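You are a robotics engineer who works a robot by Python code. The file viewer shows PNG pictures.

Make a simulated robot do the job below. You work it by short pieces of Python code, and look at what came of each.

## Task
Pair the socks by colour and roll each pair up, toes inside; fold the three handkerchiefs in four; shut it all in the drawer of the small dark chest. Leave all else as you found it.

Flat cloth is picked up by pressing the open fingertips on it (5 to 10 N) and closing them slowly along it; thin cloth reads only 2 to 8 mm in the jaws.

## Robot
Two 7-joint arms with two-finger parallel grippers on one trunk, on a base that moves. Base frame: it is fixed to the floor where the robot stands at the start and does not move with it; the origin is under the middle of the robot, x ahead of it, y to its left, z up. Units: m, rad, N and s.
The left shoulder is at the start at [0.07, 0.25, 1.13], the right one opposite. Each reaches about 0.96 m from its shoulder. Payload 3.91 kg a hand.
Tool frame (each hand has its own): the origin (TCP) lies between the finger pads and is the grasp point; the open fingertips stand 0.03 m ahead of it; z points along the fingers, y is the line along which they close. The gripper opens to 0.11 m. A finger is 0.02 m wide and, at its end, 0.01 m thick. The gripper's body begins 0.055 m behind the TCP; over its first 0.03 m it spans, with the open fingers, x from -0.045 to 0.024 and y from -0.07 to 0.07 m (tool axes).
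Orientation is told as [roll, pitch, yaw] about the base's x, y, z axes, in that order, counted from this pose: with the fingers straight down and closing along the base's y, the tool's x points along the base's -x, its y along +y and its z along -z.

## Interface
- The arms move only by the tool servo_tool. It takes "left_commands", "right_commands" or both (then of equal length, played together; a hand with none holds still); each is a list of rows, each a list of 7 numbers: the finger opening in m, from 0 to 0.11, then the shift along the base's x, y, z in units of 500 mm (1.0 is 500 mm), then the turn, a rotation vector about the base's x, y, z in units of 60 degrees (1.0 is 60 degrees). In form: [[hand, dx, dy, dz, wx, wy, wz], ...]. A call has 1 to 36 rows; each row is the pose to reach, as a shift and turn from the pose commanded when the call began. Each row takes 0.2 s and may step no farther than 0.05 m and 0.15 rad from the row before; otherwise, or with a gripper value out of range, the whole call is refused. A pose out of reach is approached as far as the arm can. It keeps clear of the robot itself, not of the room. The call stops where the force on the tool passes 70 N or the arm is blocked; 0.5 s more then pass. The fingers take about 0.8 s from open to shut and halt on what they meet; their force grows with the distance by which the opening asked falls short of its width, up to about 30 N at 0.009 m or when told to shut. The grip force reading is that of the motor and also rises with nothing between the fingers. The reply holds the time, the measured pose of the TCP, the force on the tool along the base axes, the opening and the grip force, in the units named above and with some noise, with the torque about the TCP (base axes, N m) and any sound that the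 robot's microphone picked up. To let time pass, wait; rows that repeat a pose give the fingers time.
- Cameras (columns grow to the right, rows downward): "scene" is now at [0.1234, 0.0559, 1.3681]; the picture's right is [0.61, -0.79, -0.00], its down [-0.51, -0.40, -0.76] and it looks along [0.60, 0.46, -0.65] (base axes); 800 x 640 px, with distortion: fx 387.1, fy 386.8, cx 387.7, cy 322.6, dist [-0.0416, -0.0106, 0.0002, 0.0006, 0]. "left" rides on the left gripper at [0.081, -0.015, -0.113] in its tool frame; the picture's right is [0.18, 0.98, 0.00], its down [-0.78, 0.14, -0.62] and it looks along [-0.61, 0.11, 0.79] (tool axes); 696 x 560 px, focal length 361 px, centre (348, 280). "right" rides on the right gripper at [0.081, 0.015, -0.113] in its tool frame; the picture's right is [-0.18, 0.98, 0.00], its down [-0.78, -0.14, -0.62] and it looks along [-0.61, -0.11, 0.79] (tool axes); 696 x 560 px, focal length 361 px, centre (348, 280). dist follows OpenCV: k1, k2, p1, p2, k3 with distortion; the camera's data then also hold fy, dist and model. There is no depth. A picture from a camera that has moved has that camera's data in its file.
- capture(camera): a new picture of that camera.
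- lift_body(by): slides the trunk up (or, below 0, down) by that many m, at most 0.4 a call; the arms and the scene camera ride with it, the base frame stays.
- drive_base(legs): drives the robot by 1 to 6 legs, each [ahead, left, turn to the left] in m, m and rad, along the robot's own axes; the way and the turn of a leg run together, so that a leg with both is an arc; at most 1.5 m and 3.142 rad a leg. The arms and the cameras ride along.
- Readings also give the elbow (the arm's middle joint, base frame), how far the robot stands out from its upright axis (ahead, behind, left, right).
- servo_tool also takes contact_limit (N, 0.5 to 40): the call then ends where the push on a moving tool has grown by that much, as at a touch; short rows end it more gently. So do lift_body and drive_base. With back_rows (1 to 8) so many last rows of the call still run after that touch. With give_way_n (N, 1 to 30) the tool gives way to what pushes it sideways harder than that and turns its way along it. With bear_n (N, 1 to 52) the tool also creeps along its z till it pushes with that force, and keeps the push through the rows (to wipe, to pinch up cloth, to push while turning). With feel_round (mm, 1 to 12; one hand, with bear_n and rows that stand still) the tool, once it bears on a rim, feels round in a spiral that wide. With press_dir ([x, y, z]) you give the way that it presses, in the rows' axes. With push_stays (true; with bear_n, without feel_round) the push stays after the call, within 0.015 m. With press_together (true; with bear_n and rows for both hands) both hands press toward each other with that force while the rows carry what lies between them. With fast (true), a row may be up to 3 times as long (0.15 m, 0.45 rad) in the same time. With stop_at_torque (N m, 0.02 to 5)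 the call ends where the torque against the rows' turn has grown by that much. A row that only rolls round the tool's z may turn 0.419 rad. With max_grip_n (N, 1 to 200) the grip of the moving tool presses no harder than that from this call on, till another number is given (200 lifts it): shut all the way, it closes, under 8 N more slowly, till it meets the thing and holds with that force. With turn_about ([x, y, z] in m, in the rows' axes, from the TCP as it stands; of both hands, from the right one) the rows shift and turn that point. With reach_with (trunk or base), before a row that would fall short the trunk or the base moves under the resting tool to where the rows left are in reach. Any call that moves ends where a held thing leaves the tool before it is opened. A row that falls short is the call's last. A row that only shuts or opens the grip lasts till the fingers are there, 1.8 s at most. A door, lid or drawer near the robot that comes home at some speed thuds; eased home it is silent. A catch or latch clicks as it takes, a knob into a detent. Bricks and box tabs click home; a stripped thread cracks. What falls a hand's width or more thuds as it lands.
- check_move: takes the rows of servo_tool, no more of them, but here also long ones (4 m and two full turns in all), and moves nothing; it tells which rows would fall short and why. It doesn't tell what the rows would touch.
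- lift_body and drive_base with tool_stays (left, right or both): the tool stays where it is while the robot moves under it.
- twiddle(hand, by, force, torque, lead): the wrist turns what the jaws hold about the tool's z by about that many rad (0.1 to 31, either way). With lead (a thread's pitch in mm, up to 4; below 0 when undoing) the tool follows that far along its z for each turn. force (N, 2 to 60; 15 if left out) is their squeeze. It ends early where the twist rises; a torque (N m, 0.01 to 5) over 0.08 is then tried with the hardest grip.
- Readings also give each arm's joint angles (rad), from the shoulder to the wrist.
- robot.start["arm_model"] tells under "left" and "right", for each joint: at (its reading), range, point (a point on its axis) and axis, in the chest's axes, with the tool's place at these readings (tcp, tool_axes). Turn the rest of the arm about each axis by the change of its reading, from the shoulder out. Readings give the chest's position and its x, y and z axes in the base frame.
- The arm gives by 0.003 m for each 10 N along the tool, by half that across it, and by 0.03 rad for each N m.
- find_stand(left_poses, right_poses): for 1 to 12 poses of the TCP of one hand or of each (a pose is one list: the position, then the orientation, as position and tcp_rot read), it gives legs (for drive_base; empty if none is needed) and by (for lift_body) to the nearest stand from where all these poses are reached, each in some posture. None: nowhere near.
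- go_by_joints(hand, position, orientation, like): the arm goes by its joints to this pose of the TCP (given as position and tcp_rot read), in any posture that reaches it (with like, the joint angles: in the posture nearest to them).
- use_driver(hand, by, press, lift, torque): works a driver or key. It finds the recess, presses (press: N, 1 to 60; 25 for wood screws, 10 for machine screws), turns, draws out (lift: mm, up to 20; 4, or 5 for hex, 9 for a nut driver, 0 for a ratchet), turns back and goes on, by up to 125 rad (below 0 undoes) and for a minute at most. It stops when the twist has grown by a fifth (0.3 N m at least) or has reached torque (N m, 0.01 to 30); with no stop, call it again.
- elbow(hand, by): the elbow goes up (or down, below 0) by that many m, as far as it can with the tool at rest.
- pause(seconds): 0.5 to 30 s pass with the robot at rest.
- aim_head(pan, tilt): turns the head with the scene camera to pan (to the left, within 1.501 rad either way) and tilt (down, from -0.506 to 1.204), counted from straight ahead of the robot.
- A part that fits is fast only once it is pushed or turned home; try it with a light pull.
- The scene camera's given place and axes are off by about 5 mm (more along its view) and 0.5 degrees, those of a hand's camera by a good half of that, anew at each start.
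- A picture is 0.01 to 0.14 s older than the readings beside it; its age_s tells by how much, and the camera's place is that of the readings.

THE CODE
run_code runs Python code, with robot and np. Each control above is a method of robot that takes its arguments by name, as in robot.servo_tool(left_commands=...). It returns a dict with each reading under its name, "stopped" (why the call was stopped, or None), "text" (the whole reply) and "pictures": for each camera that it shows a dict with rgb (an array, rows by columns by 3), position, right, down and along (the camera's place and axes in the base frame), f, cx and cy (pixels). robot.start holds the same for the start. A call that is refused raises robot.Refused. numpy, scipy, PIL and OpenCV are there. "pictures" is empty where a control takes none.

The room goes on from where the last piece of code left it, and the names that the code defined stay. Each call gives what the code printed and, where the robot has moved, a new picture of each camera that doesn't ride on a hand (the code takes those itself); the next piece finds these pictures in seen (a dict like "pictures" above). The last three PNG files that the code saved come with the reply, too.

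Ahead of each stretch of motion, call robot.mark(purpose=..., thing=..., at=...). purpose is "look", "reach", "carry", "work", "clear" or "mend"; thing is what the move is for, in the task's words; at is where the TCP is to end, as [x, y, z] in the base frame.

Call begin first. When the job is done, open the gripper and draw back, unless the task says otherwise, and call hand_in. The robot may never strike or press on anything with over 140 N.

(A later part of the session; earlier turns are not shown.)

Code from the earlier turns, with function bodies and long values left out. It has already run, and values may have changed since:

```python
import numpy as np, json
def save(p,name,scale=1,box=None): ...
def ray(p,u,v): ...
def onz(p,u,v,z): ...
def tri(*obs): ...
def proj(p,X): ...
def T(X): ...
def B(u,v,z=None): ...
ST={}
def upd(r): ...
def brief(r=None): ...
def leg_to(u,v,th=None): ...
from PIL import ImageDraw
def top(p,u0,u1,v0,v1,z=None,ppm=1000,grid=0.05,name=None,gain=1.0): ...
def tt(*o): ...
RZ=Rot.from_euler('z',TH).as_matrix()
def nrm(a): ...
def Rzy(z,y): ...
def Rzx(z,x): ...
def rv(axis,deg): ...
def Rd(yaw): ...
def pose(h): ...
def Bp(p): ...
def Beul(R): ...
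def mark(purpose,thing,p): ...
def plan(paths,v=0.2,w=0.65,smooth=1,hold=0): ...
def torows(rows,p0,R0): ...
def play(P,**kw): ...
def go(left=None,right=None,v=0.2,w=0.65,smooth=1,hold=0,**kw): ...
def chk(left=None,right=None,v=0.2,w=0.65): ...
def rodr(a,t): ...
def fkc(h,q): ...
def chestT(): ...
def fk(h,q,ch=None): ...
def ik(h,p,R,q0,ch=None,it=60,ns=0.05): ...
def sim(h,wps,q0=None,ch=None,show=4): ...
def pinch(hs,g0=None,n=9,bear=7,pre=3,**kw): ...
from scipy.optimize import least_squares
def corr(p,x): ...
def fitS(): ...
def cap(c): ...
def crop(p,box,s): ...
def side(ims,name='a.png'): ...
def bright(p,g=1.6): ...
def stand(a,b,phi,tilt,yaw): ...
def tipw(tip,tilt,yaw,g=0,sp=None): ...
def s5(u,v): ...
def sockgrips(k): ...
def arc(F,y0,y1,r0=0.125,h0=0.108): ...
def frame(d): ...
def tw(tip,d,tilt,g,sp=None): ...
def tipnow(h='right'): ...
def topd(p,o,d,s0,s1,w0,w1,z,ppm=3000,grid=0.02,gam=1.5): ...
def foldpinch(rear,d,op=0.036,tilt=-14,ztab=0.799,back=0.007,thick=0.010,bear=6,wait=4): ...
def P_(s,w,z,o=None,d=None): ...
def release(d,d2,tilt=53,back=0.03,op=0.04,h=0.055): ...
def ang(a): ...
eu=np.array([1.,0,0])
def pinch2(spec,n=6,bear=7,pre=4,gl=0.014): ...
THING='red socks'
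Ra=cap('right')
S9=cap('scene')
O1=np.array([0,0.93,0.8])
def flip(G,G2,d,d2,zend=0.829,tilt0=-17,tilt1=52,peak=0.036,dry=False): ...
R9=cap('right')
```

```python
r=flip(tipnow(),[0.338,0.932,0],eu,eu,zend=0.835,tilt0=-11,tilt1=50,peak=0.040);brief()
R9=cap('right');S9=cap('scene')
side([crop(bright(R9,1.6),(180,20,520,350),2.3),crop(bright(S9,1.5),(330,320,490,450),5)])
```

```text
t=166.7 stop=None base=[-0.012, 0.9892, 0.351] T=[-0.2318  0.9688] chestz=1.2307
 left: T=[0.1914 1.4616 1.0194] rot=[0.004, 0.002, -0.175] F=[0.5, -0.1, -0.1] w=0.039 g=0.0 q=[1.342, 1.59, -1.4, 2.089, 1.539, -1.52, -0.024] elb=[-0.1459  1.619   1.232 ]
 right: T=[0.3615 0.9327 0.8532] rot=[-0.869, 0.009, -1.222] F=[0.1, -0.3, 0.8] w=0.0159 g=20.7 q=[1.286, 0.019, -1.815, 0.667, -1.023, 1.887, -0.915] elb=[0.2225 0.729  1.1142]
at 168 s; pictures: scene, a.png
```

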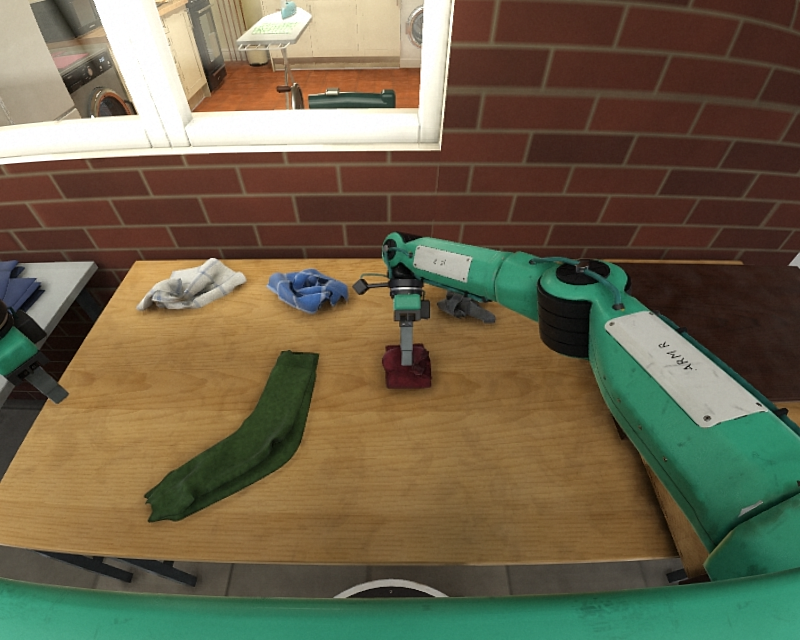

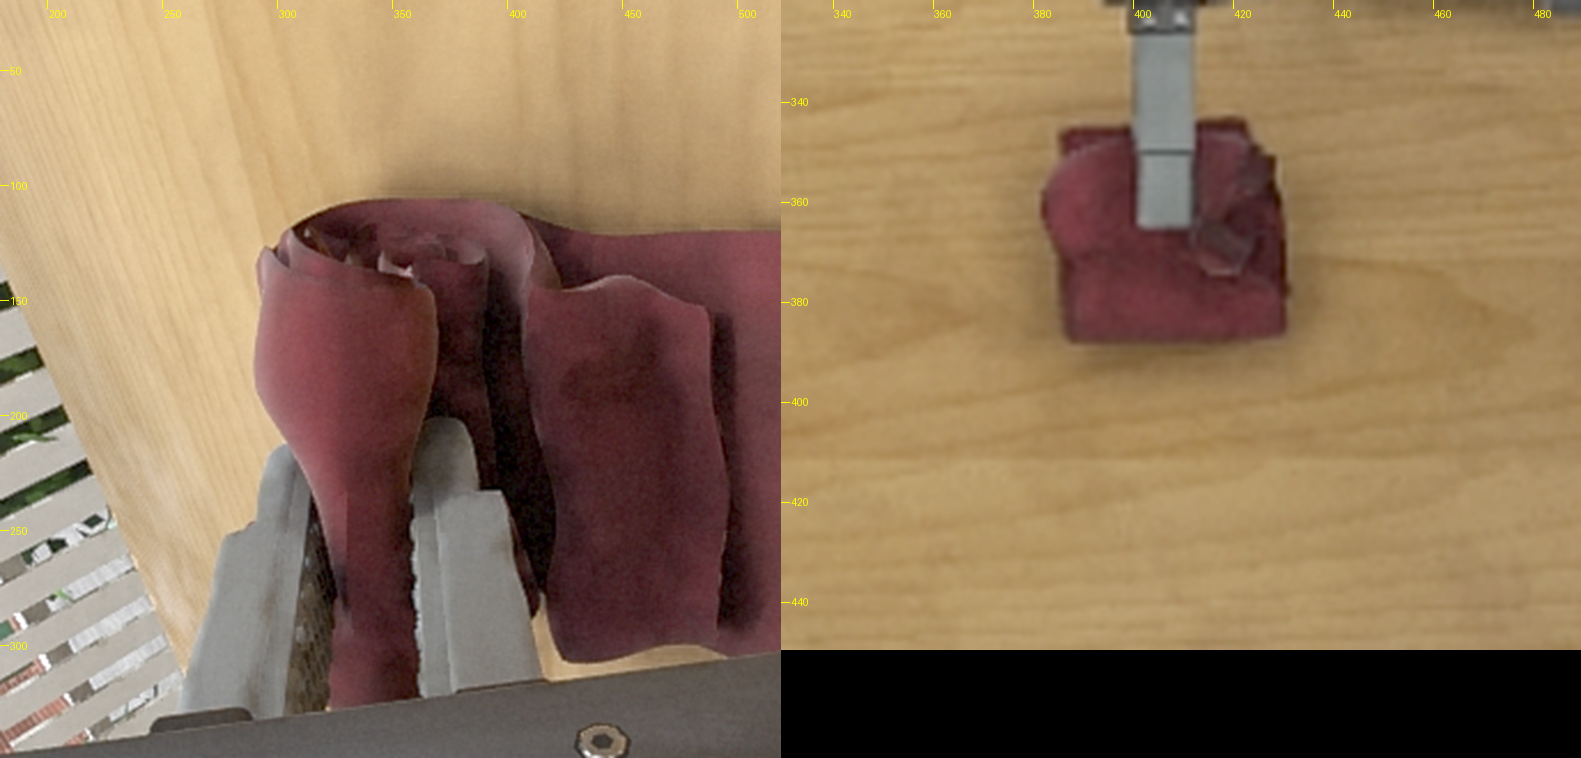

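```python
def release(d,d2,tilt=53,back=0.03,op=0.04,h=0.055):
    t0=tipnow();d=frame(d)[0];g=ST['right_width']+0.012
    r=go(right=[tw(t0+[0,0,0.004],d,tilt,g)],smooth=0,hold=1)
    r=go(right=[tw(t0+0.022*d+[0,0,0.018],d,tilt-8,g,0.08),tw(t0+0.022*d+[0,0,h-0.006],(d+frame(d2)[0]),22,max(g,0.03)),tw(t0-back*d+[0,0,h],d2,-8,op)],hold=1)
    return r
mark('work','red socks',[0.31,0.93,0.92])
r=release(eu,eu,tilt=50,back=0.025,op=0.055);brief()
R9=cap('right');S9=cap('scene')
side([topd(R9,O1,eu,0.22,0.46,-0.09,0.09,0.815),crop(bright(R9,1.6),(150,20,550,350),2.3)])
```

```text
t=172.0 stop=None base=[-0.012, 0.9892, 0.351] T=[-0.2318  0.9688] chestz=1.2349
 left: T=[0.1916 1.4616 1.0191] rot=[0.002, 0.004, -0.175] F=[1.0, -0.4, 0.1] w=0.039 g=0.0 q=[1.335, 1.588, -1.405, 2.086, 1.534, -1.51, -0.024] elb=[-0.1459  1.6191  1.235 ]
 right: T=[0.3095 0.9324 0.9189] rot=[0.143, 0.004, -1.223] F=[-0.5, 0.0, -0.3] w=0.0552 g=0.0 q=[1.642, 0.358, -1.993, 1.822, -1.765, 1.154, -0.047] elb=[0.2198 0.5947 1.2542]
at 172 s; pictures: scene, a.png
```

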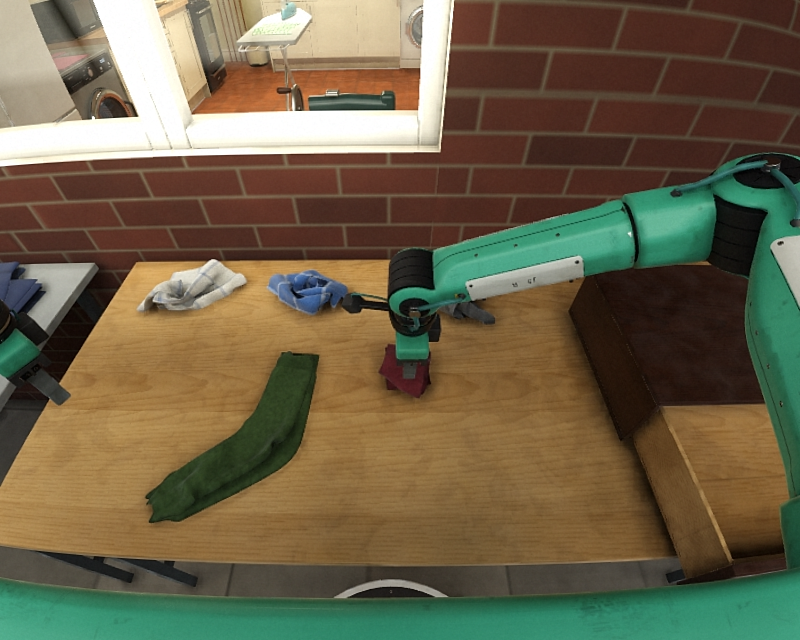

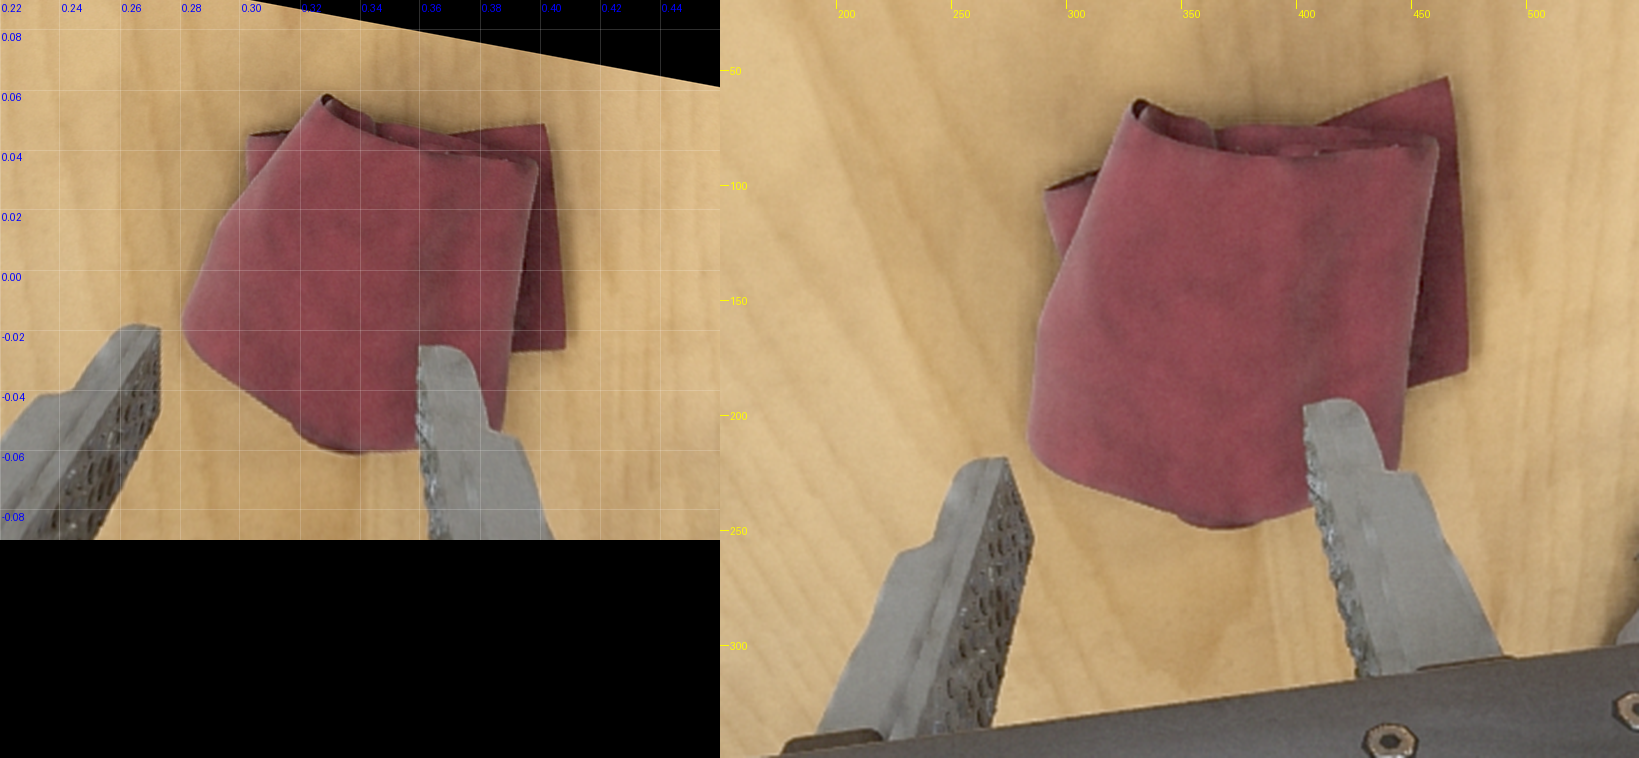

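```python
def aligned(h,tcp,q0,ch=None,q5=0.,q7=0.,dirz=None):
    """q1..q4 so that the tcp is here with a straight wrist and the tool's z rising by dirz"""
    def f(x):
        p,R,P,A=fk(h,list(x)+[q5,0,q7],ch);return np.r_[p-tcp,0.3*(R[2,2]-dirz)]
    o=least_squares(f,q0[:4]);q=np.r_[o.x,q5,0,q7];p,R,P,A=fk(h,q,ch)
    return q,p,R,P,np.abs(o.fun).max()
for tcp in([0.22,0.82,0.94],[0.20,0.80,0.94],[0.15,0.79,0.94],[0.25,0.83,0.94]):
    q,p,R,P,e=aligned('left',np.array(tcp),[1.0,0.4,-1.3,1.8],dirz=-np.sin(np.radians(7)))
    print(tcp,np.round(q,2),'dir',np.degrees(np.arctan2(R[1,2],R[0,2])).round(1),'elb',P[3],e)
q,p,R,P,e=aligned('left',np.array([0.20,0.80,0.94]),[1.0,0.4,-1.3,1.8],dirz=-np.sin(np.radians(7)))
for t in np.arange(-5.8,-2,0.2):
    qq=q.copy();qq[4]=t/2;qq[6]=t/2;p2,R2_,_,_=fk('left',qq);print(round(t,1),R2_[:,0],R2_[:,1],p2)
```

```text
[0.22, 0.82, 0.94] [ 0.95  0.44 -1.61  1.85  0.    0.    0.  ] dir -83.7 elb [0.1428 1.3692 1.0198] 5.1131321399111584e-12
[0.2, 0.8, 0.94] [ 0.97  0.39 -1.64  1.84  0.    0.    0.  ] dir -86.6 elb [0.1506 1.3524 1.0198] 2.2740476168792156e-11
[0.15, 0.79, 0.94] [ 0.98  0.37 -1.7   1.9   0.    0.    0.  ] dir -92.1 elb [0.1541 1.3445 1.0201] 4.242165507761797e-10
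[0.25, 0.83, 0.94] [ 0.95  0.45 -1.57  1.81  0.    0.    0.  ] dir -80.3 elb [0.1404 1.3737 1.0196] 1.0048628595882292e-12
-5.8 [ 0.4407  0.1355 -0.8874] [ 0.8956 -0.001   0.4447] [0.2001 0.8    0.94  ]
-5.6 [ 0.254  0.133 -0.958] [0.9653 0.026  0.2596] [0.2001 0.8    0.94  ]
-5.4 [ 0.0571  0.1252 -0.9905] [0.9966 0.0519 0.0641] [0.2001 0.8    0.94  ]
-5.2 [-0.142   0.1123 -0.9835] [ 0.988   0.0757 -0.134 ] [0.2001 0.8    0.94  ]
-5.0 [-0.3355  0.0951 -0.9373] [ 0.9401  0.0965 -0.3267] [0.2    0.8    0.9399]
-4.8 [-0.5155  0.074  -0.8537] [ 0.8547  0.1135 -0.5064] [0.2    0.8    0.9399]
-4.6 [-0.6751  0.0499 -0.736 ] [ 0.7353  0.1259 -0.6659] [0.2    0.8    0.9399]
-4.4 [-0.8077  0.0239 -0.5891] [ 0.5865  0.1333 -0.7989] [0.2    0.8    0.9399]
-4.2 [-0.9081 -0.0031 -0.4186] [ 0.4144  0.1354 -0.9   ] [0.2    0.8    0.9399]
-4.0 [-0.9723 -0.0299 -0.2315] [ 0.2257  0.1321 -0.9652] [0.2    0.8    0.9399]
-3.8 [-0.9978 -0.0556 -0.0351] [ 0.028   0.1235 -0.9919] [0.2    0.8    0.9399]
-3.6 [-0.9835 -0.079   0.1626] [-0.1708  0.11   -0.9792] [0.2    0.8    0.9399]
-3.4 [-0.9299 -0.0993  0.3539] [-0.3628  0.0921 -0.9273] [0.2    0.8    0.9399]
-3.2 [-0.8393 -0.1157  0.5311] [-0.5403  0.0705 -0.8385] [0.2    0.8    0.9399]
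-3.0 [-0.7153 -0.1274  0.6871] [-0.6963  0.0461 -0.7163] [0.2    0.8    0.9399]
-2.8 [-0.5627 -0.134   0.8157] [-0.8245  0.0199 -0.5655] [0.2    0.8    0.9399]
-2.6 [-0.3877 -0.1353  0.9118] [-0.9198 -0.0071 -0.3922] [0.2    0.8    0.9399]
-2.4 [-0.1972 -0.1312  0.9715] [-0.9785 -0.0339 -0.2032] [0.2  0.8  0.94]
-2.2 [ 0.0011 -0.1219  0.9925] [-0.9982 -0.0593 -0.0062] [0.2  0.8  0.94]
at 172 s; pictures: none, as the robot has not moved
```

```python
def frontpinch(front,d,op=0.04,tilt=14,zf=0.809,ahead=0.007,thick=0.012,bear=5):
    d,b,yaw=frame(d);R=rv(b,tilt)@Rd(yaw);y=R[:,1]
    ft=np.array([front[0],front[1],zf])+ahead*d
    c=ft-op/2*y+[0,0,0.006]
    r=go(right=[tw(c+[0,0,0.03],d,tilt,op),tw(c,d,tilt,op,0.08)])
    return pinch2({'right':-(op-thick)/2*y},pre=3,bear=bear)
mark('mend','red socks',[0.385,0.932,0.845])
r=frontpinch([0.389,0.932],eu);brief();print(tipnow())
R9=cap('right');side([crop(bright(R9,1.6),(150,20,550,350),2.3)])
```

```text
t=176.6 stop=None base=[-0.0119, 0.9893, 0.351] T=[-0.2317  0.9688] chestz=1.2349
 left: T=[0.1914 1.4617 1.0193] rot=[0.002, 0.004, -0.175] F=[0.5, -0.2, -0.4] w=0.039 g=0.1 q=[1.337, 1.588, -1.405, 2.086, 1.534, -1.51, -0.024] elb=[-0.1459  1.6191  1.235 ]
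 right: T=[0.3678 0.9322 0.8445] rot=[-0.246, -0.007, -1.217] F=[1.1, 0.4, 3.0] w=0.0081 g=11.7 q=[1.438, 0.234, -1.922, 1.274, -1.37, 1.3, -0.579] elb=[0.2283 0.6435 1.176 ]
[0.3605 0.932  0.8154]
at 177 s; pictures: scene, a.png
```

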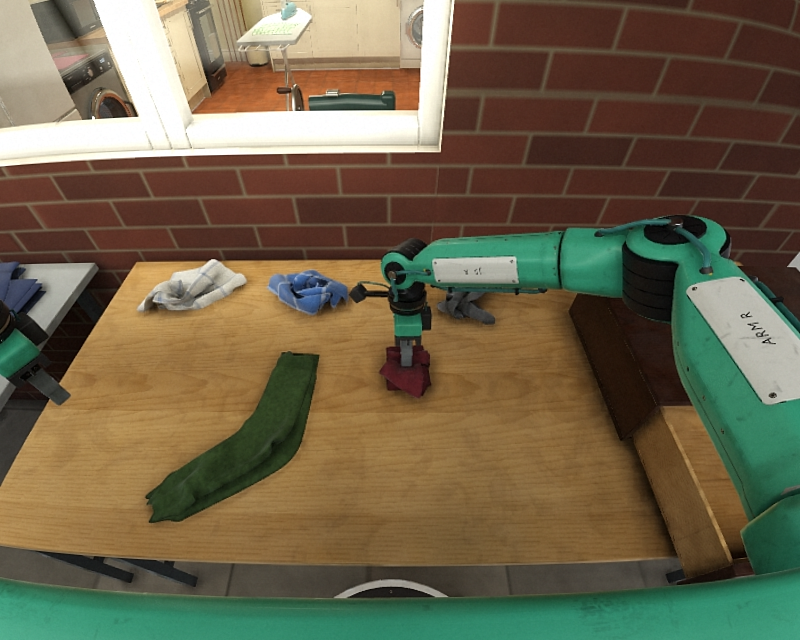

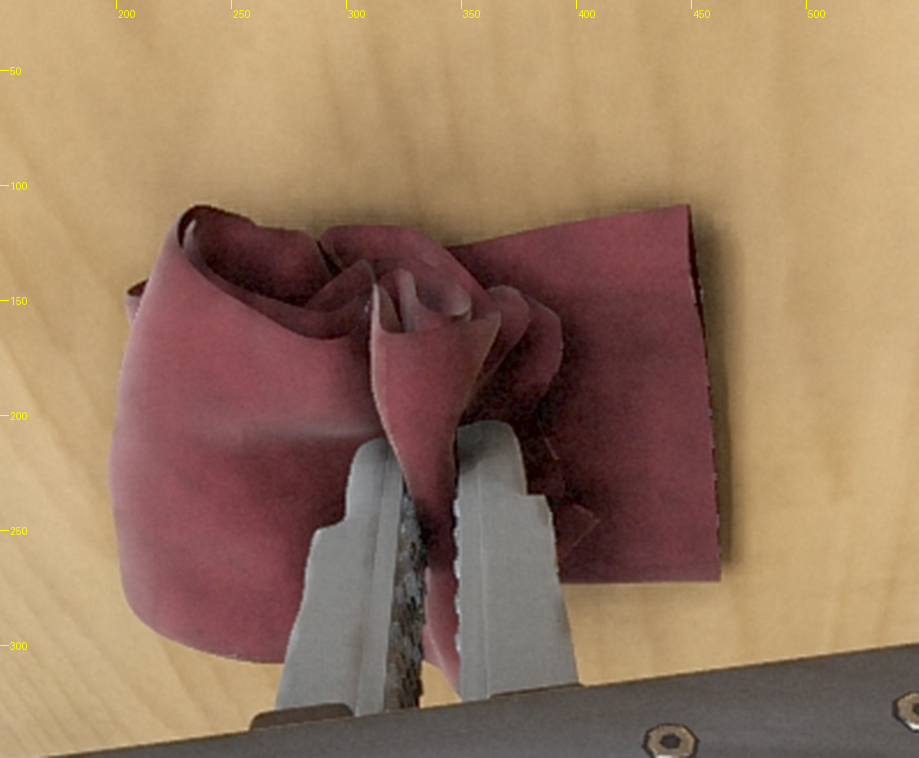

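```python
mark('mend','red socks',[0.20,0.70,0.995])
r=go(right=[tw([0.35,0.93,0.87],eu,5,0,0.12),tw([0.32,0.84,0.955],eu,0,0),tw([0.29,0.72,0.965],eu,0,0),tw([0.195,0.70,0.965],ang(3),0,0)],v=0.16,hold=2);brief()
R9=cap('right');S9=cap('scene')
side([crop(bright(R9,1.6),(180,0,550,350),2.3),crop(bright(S9,1.5),(480,300,700,480),4)])
```

```text
t=180.3 stop=None base=[-0.0119, 0.9893, 0.351] T=[-0.2317  0.9688] chestz=1.2306
 left: T=[0.1916 1.4612 1.0194] rot=[0.004, 0.004, -0.175] F=[0.3, -0.1, -0.4] w=0.039 g=0.1 q=[1.342, 1.587, -1.4, 2.082, 1.541, -1.518, -0.028] elb=[-0.1451  1.6186  1.231 ]
 right: T=[0.1949 0.6995 0.9942] rot=[0.005, 0.0, -1.166] F=[-0.2, 0.2, -0.1] w=0.0078 g=10.6 q=[1.822, 1.084, -2.007, 2.292, -1.63, 1.33, -0.435] elb=[0.037  0.3732 1.2731]
at 181 s; pictures: scene, a.png
```

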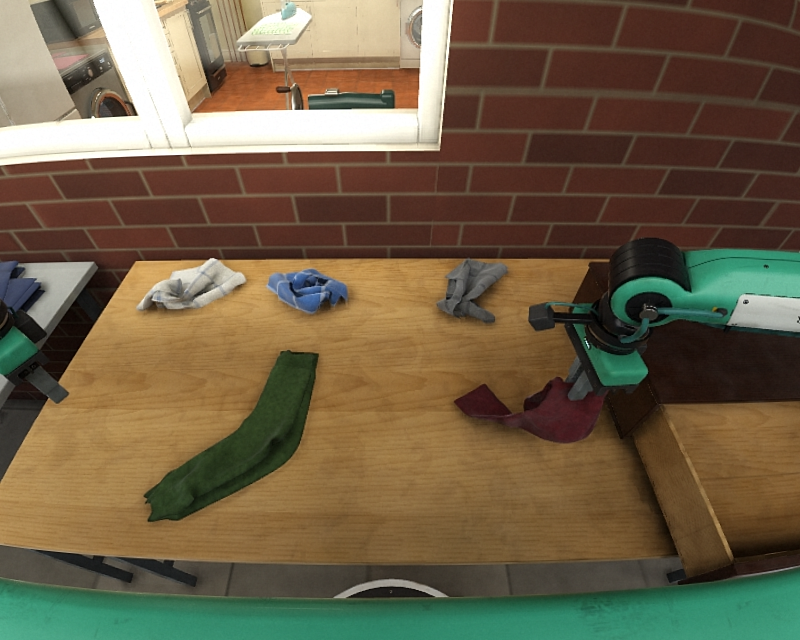

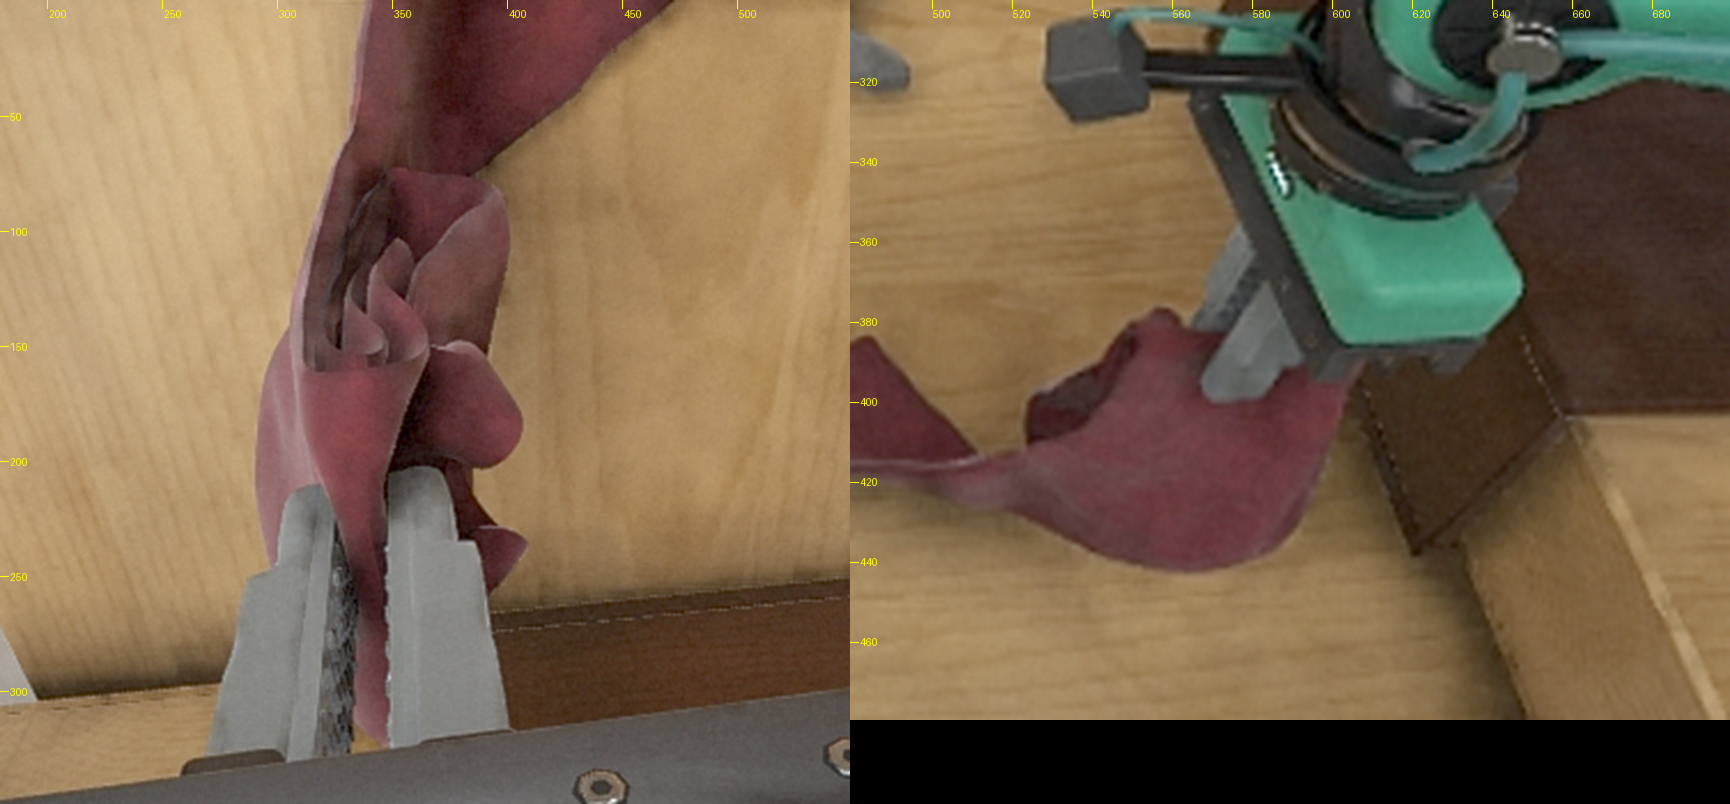

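```python
qA,p,R,P,e=aligned('left',np.array([0.20,0.81,0.98]),[1.0,0.4,-1.3,1.8],dirz=-np.sin(np.radians(7)))
best=min(np.arange(-5.8,-4.8,0.01),key=lambda t:abs(fk('left',np.r_[qA[:4],t/2,0,t/2])[1][2,1]))
qA[6]=-2.85;qA[4]=best+2.85;pA,RA,PA,_=fk('left',qA);print(qA,pA,RA,PA[3])
q0=np.array(ST['left_joint angles'])
for a in np.linspace(0,1,11):
    p,R,P,A=fk('left',q0+(qA-q0)*a);print(round(a,1),p,'z',R[:,2],'cam',p+R@[0.081,-0.015,-0.113],'elb',P[3])
```

```text
[ 1.0917  0.4262 -1.6726  1.9172 -2.38    0.     -2.85  ] [0.2001 0.81   0.98  ] [[-0.001   0.9997  0.0231]
 [ 0.1218  0.023  -0.9923]
 [-0.9926  0.0018 -0.1218]] [0.1698 1.364  1.058 ]
0.0 [0.189  1.4595 1.0221] z [ 0.0029  0.0051 -1.    ] cam [0.1111 1.4866 1.135 ] elb [-0.1457  1.6173  1.232 ]
0.1 [0.2703 1.4614 1.0094] z [ 0.2916  0.2066 -0.934 ] cam [0.1793 1.4963 1.1097] elb [-0.101   1.613   1.2195]
0.2 [0.3479 1.4362 1.0175] z [ 0.5877  0.2853 -0.7571] cam [0.2547 1.4815 1.1114] elb [-0.0577  1.6034  1.205 ]
0.3 [0.41   1.3799 1.0388] z [ 0.8319  0.2165 -0.511 ] cam [0.3191 1.4293 1.1328] elb [-0.0165  1.5886  1.1887]
0.4 [0.4459 1.2961 1.0637] z [ 0.9683  0.0172 -0.249 ] cam [0.3526 1.341  1.1577] elb [0.022  1.5687 1.1711]
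0.5 [0.4492 1.1954 1.0827] z [ 0.9651 -0.2606 -0.0242] cam [0.3443 1.2327 1.1674] elb [0.0572 1.5442 1.1523]
0.6 [0.4209 1.0915 1.0886] z [ 0.8274 -0.5481  0.1223] cam [0.2998 1.1283 1.1482] elb [0.0887 1.5152 1.1329]
0.7 [0.369  0.9969 1.0777] z [ 0.5981 -0.7831  0.17  ] cam [0.24   1.047  1.0978] elb [0.116  1.4822 1.1133]
0.8 [0.3066 0.9189 1.0515] z [ 0.3448 -0.9306  0.1229] cam [0.1915 0.9945 1.0275] elb [0.1388 1.4457 1.094 ]
0.9 [0.2472 0.8583 1.0158] z [ 0.1371 -0.9905  0.0097] cam [0.1723 0.9614 0.9583] elb [0.1567 1.4061 1.0754]
1.0 [0.2001 0.81   0.98  ] z [ 0.0231 -0.9923 -0.1218] cam [0.1824 0.9317 0.9133] elb [0.1698 1.364  1.058 ]
at 181 s; pictures: none, as the robot has not moved
```

```python
def gj(h,q):
    p,R,_,_=fk(h,q)
    r=upd(robot.go_by_joints(hand=h,position=Bp(p),orientation=Beul(R),like=[float(x) for x in q]))
    if r['stopped']: print('STOP',r['stopped'])
    return r
mark('reach','red socks',pA)
try:
    r=gj('left',qA);brief();print([l for l in r['text'].split('\n') if 'allow' in l or 'joints' in l])
    L9=cap('left');S9=cap('scene')
    side([crop(bright(L9,1.5),(100,0,600,400),2),crop(bright(S9,1.5),(420,300,700,480),3)])
except robot.Refused as e: print(e)
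```

```text
t=186.8 stop=None base=[-0.012, 0.9893, 0.351] T=[-0.2318  0.9689] chestz=1.2308
 left: T=[0.1995 0.8099 0.9803] rot=[0.012, -1.45, -1.208] F=[0.5, -0.5, 0.4] w=0.039 g=0.1 q=[1.079, 0.429, -1.66, 1.93, -2.328, 0.014, -2.915] elb=[0.1679 1.3661 1.054 ]
 right: T=[0.195  0.6985 0.994 ] rot=[0.003, 0.002, -1.166] F=[-0.2, 0.0, 0.0] w=0.0078 g=11.0 q=[1.824, 1.084, -2.007, 2.293, -1.628, 1.33, -0.433] elb=[0.0371 0.373  1.274 ]
[]
at 187 s; pictures: scene, a.png
```

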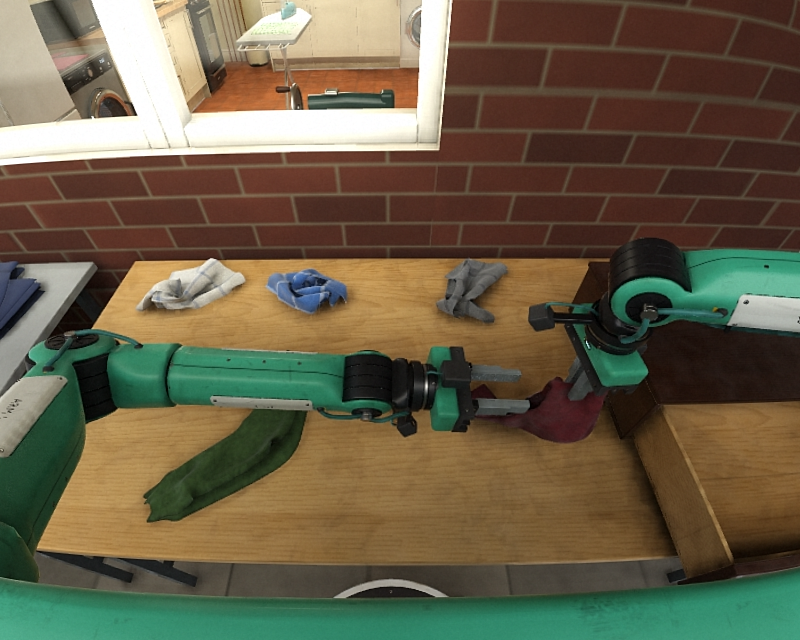

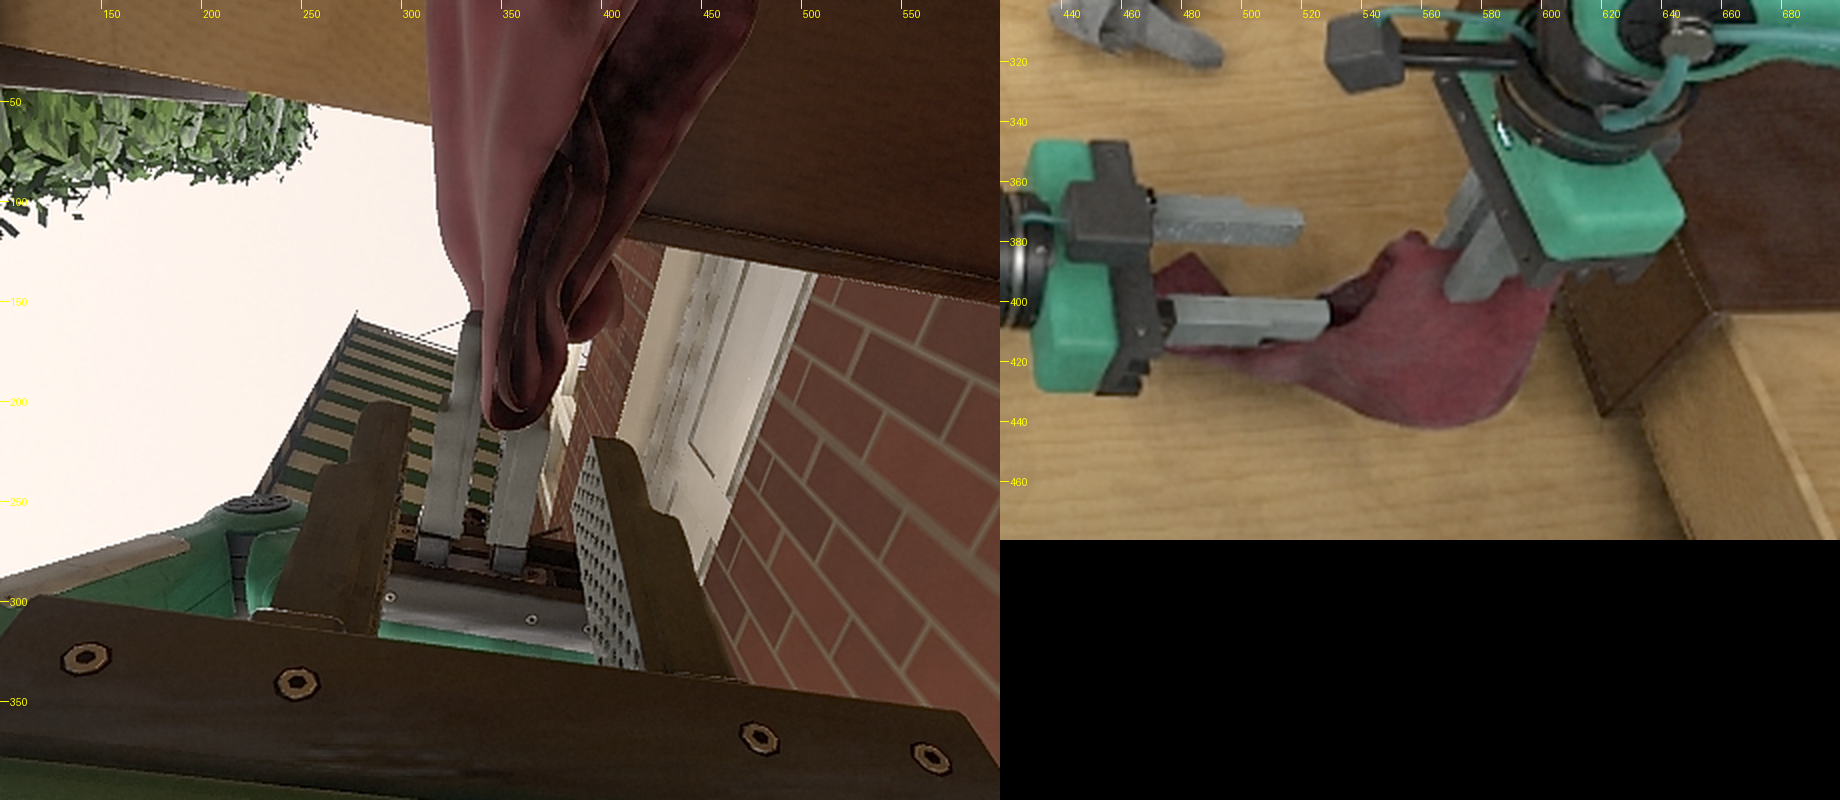

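```python
R9=cap('right')
side([crop(bright(L9,1.9),(250,0,550,250),3),crop(bright(R9,1.7),(250,0,500,300),3)])
p,R=pose('left')
rows=[(p,rv(R[:,2],-a)@R,0.039) for a in np.arange(20,641,20)]
rr=[[0.039,0,0,0]+(RZ@R[:,2]*(-np.radians(a))/(np.pi/3)).tolist() for a in np.arange(20,641,20)]
print(robot.check_move(left_commands=rr)['text'])
```

```text
Traceback (most recent call last):
  File "code64", line 7, in <module>
    print(robot.check_move(left_commands=rr)['text'])
          ~~~~~~~~~~~~~~~~^^^^^^^^^^^^^^^^^^
Refused: 6.774313402073743 is not a number from -6.66667 to 6.66667
at 187 s; pictures: a.png
```

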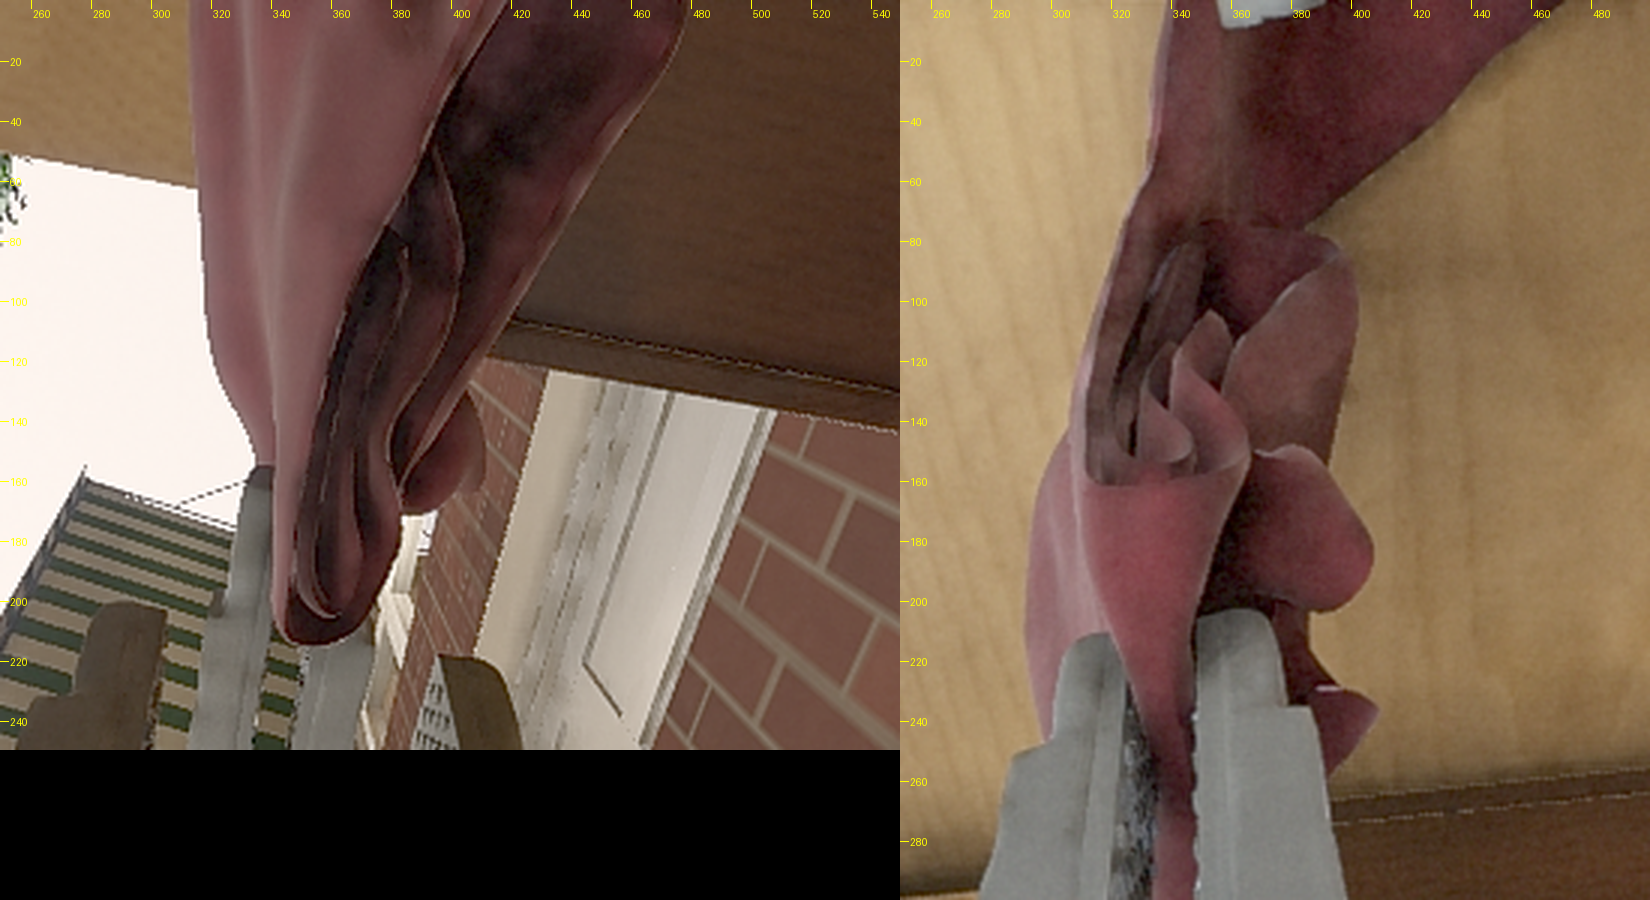

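```python
LP=dict(top=(360,213),kink=(382,160),bulge=(410,150),mid=(402,100),tip=(393,50),tip2=(384,80),far=(477,15))
RP=dict(top=(340,162),tr=(366,150),t1=(340,114),t2=(355,103),kink=(360,120),far=(395,82),inn=(345,73),bulge=(405,185),bulge2=(408,235),innertop=(345,152))
for a,pa in LP.items():
    res=sorted([(tt((L9,*pa),(R9,*pb))[1][0],b) for b,pb in RP.items()])[:3]
    print(a,[(b,e,np.round(tt((L9,*pa),(R9,*RP[b]))[0],3).tolist()) for e,b in res])
rr=[[0.039,0,0,0]+(RZ@R[:,2]*(-np.radians(a))/(np.pi/3)).tolist() for a in np.arange(20,401,20)]
print(robot.check_move(left_commands=rr)['text'])
side([crop(bright(L9,2.2),(200,0,696,330),2.5)])
```

```text
top [('kink', 0.0003, [0.208, 0.748, 0.98]), ('t2', 0.0004, [0.208, 0.753, 0.978]), ('tr', 0.0004, [0.21, 0.739, 0.983])]
kink [('bulge2', 0.0004, [0.225, 0.691, 0.963]), ('bulge', 0.0023, [0.223, 0.713, 0.958]), ('kink', 0.0035, [0.212, 0.742, 0.952])]
bulge [('far', 0.0011, [0.225, 0.752, 0.943]), ('bulge', 0.005, [0.231, 0.711, 0.95]), ('bulge2', 0.0078, [0.233, 0.687, 0.954])]
mid [('bulge', 0.0009, [0.228, 0.699, 0.926]), ('bulge2', 0.0016, [0.231, 0.669, 0.927]), ('far', 0.0042, [0.222, 0.747, 0.924])]
tip [('kink', 0.0014, [0.21, 0.729, 0.904]), ('t2', 0.0016, [0.208, 0.738, 0.905]), ('tr', 0.0017, [0.212, 0.713, 0.904])]
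tip2 [('kink', 0.0005, [0.209, 0.732, 0.917]), ('t2', 0.0008, [0.208, 0.74, 0.917]), ('tr', 0.0008, [0.211, 0.717, 0.917])]
far [('far', 0.0062, [0.235, 0.743, 0.886]), ('bulge', 0.0136, [0.247, 0.682, 0.878]), ('inn', 0.0175, [0.22, 0.755, 0.89])]
every row is in reach
at 187 s; pictures: scene, a.png
```

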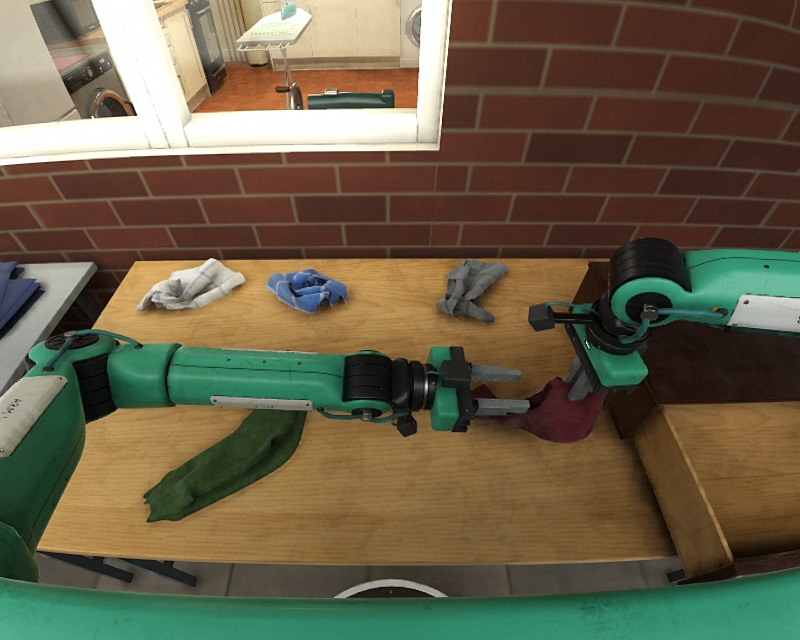

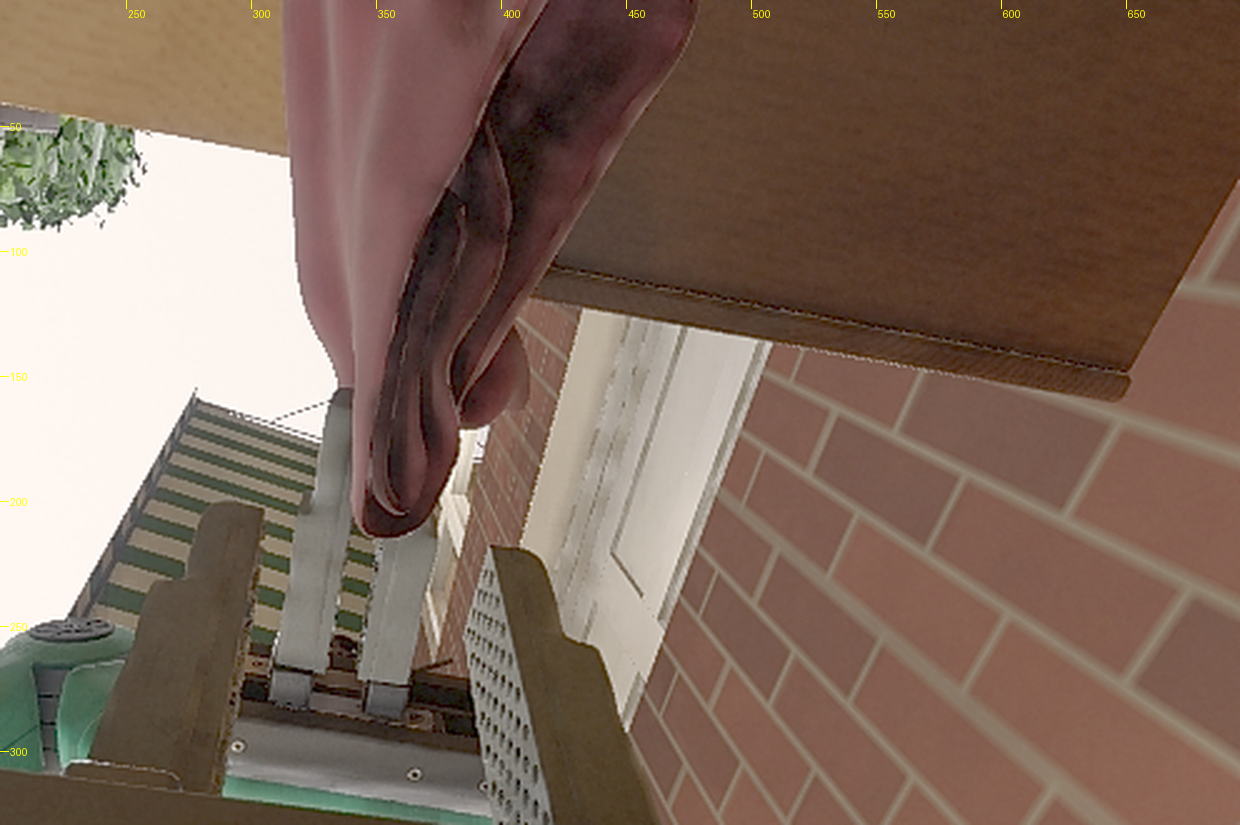

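```python
mark('mend','red socks',[0.195,0.766,0.997])
r=go(right=[tw([0.194,0.766,0.967],ang(3),0,0)],v=0.09,hold=1)
L9=cap('left');R9=cap('right');S9=cap('scene');brief()
side([crop(bright(L9,2.0),(200,50,550,350),2),crop(bright(R9,1.6),(200,0,550,300),2),crop(bright(S9,1.5),(450,330,600,480),3.5)])
```

```text
t=189.1 stop=None base=[-0.012, 0.9893, 0.351] T=[-0.2318  0.9689] chestz=1.2299
 left: T=[0.1999 0.8103 0.9803] rot=[0.011, -1.45, -1.208] F=[0.1, -0.3, 0.4] w=0.039 g=0.0 q=[1.08, 0.429, -1.66, 1.93, -2.327, 0.016, -2.913] elb=[0.1679 1.3661 1.054 ]
 right: T=[0.194  0.7672 0.9975] rot=[0.003, 0.002, -1.166] F=[0.1, -0.2, -0.4] w=0.0078 g=10.6 q=[1.808, 0.883, -1.974, 2.29, -1.606, 1.307, -0.243] elb=[0.1016 0.4208 1.2859]
at 189 s; pictures: scene, a.png
```

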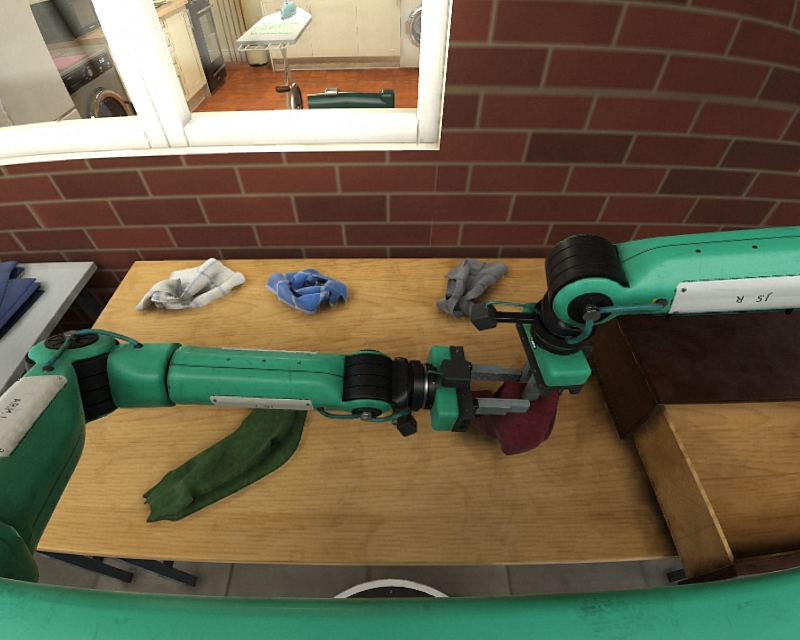

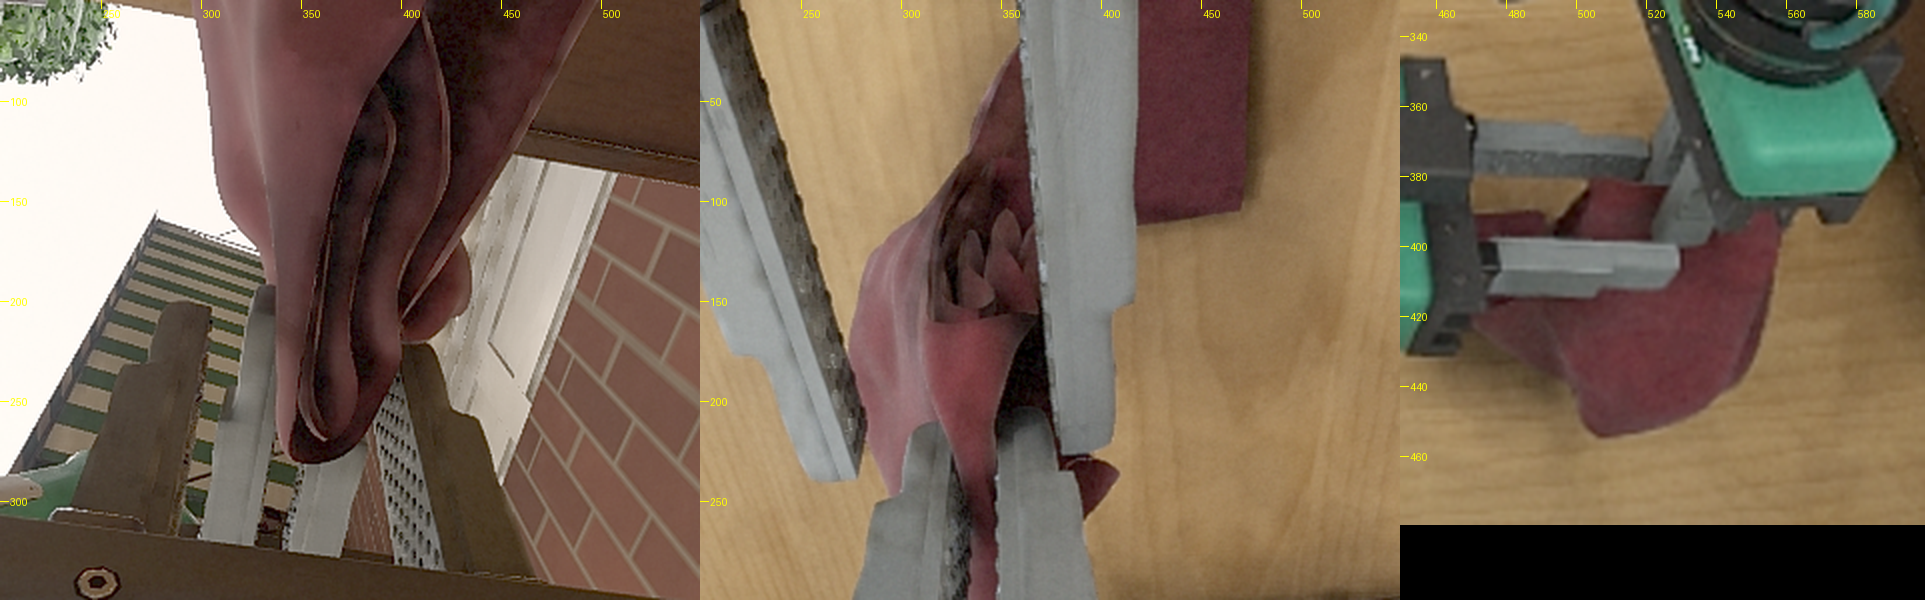

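```python
def fingers(h,w=None):
    p,R=pose(h);w=ST[h+'_width'] if w is None else w;out=[]
    for s in(1,-1):
        out.append([p+R@[x,s*(w/2+t),z] for x,t,z in((0.01,0,-0.05),(0.01,0,0.03),(0.01,0.01,0.03),(-0.01,0.01,0.03),(-0.01,0,0.03),(-0.01,0,-0.05),(-0.01,0,0.03),(0.01,0,0.03))])
    return out
def overlay(p,box,s,polys,gam=1.7):
    im=crop(bright(p,gam),box,s);d=ImageDraw.Draw(im)
    for pl in polys:
        px=proj(p,[Bp(x) for x in pl]);d.line([((x+.5-box[0])*s,(y+.5-box[1])*s) for x,y in px],fill=(0,255,0),width=1)
    return im
F=fingers('left')+fingers('right')
side([overlay(L9,(240,150,460,330),3.5,F,2),overlay(R9,(220,130,440,310),3.5,F)])
```

```text
at 189 s; pictures: a.png
```

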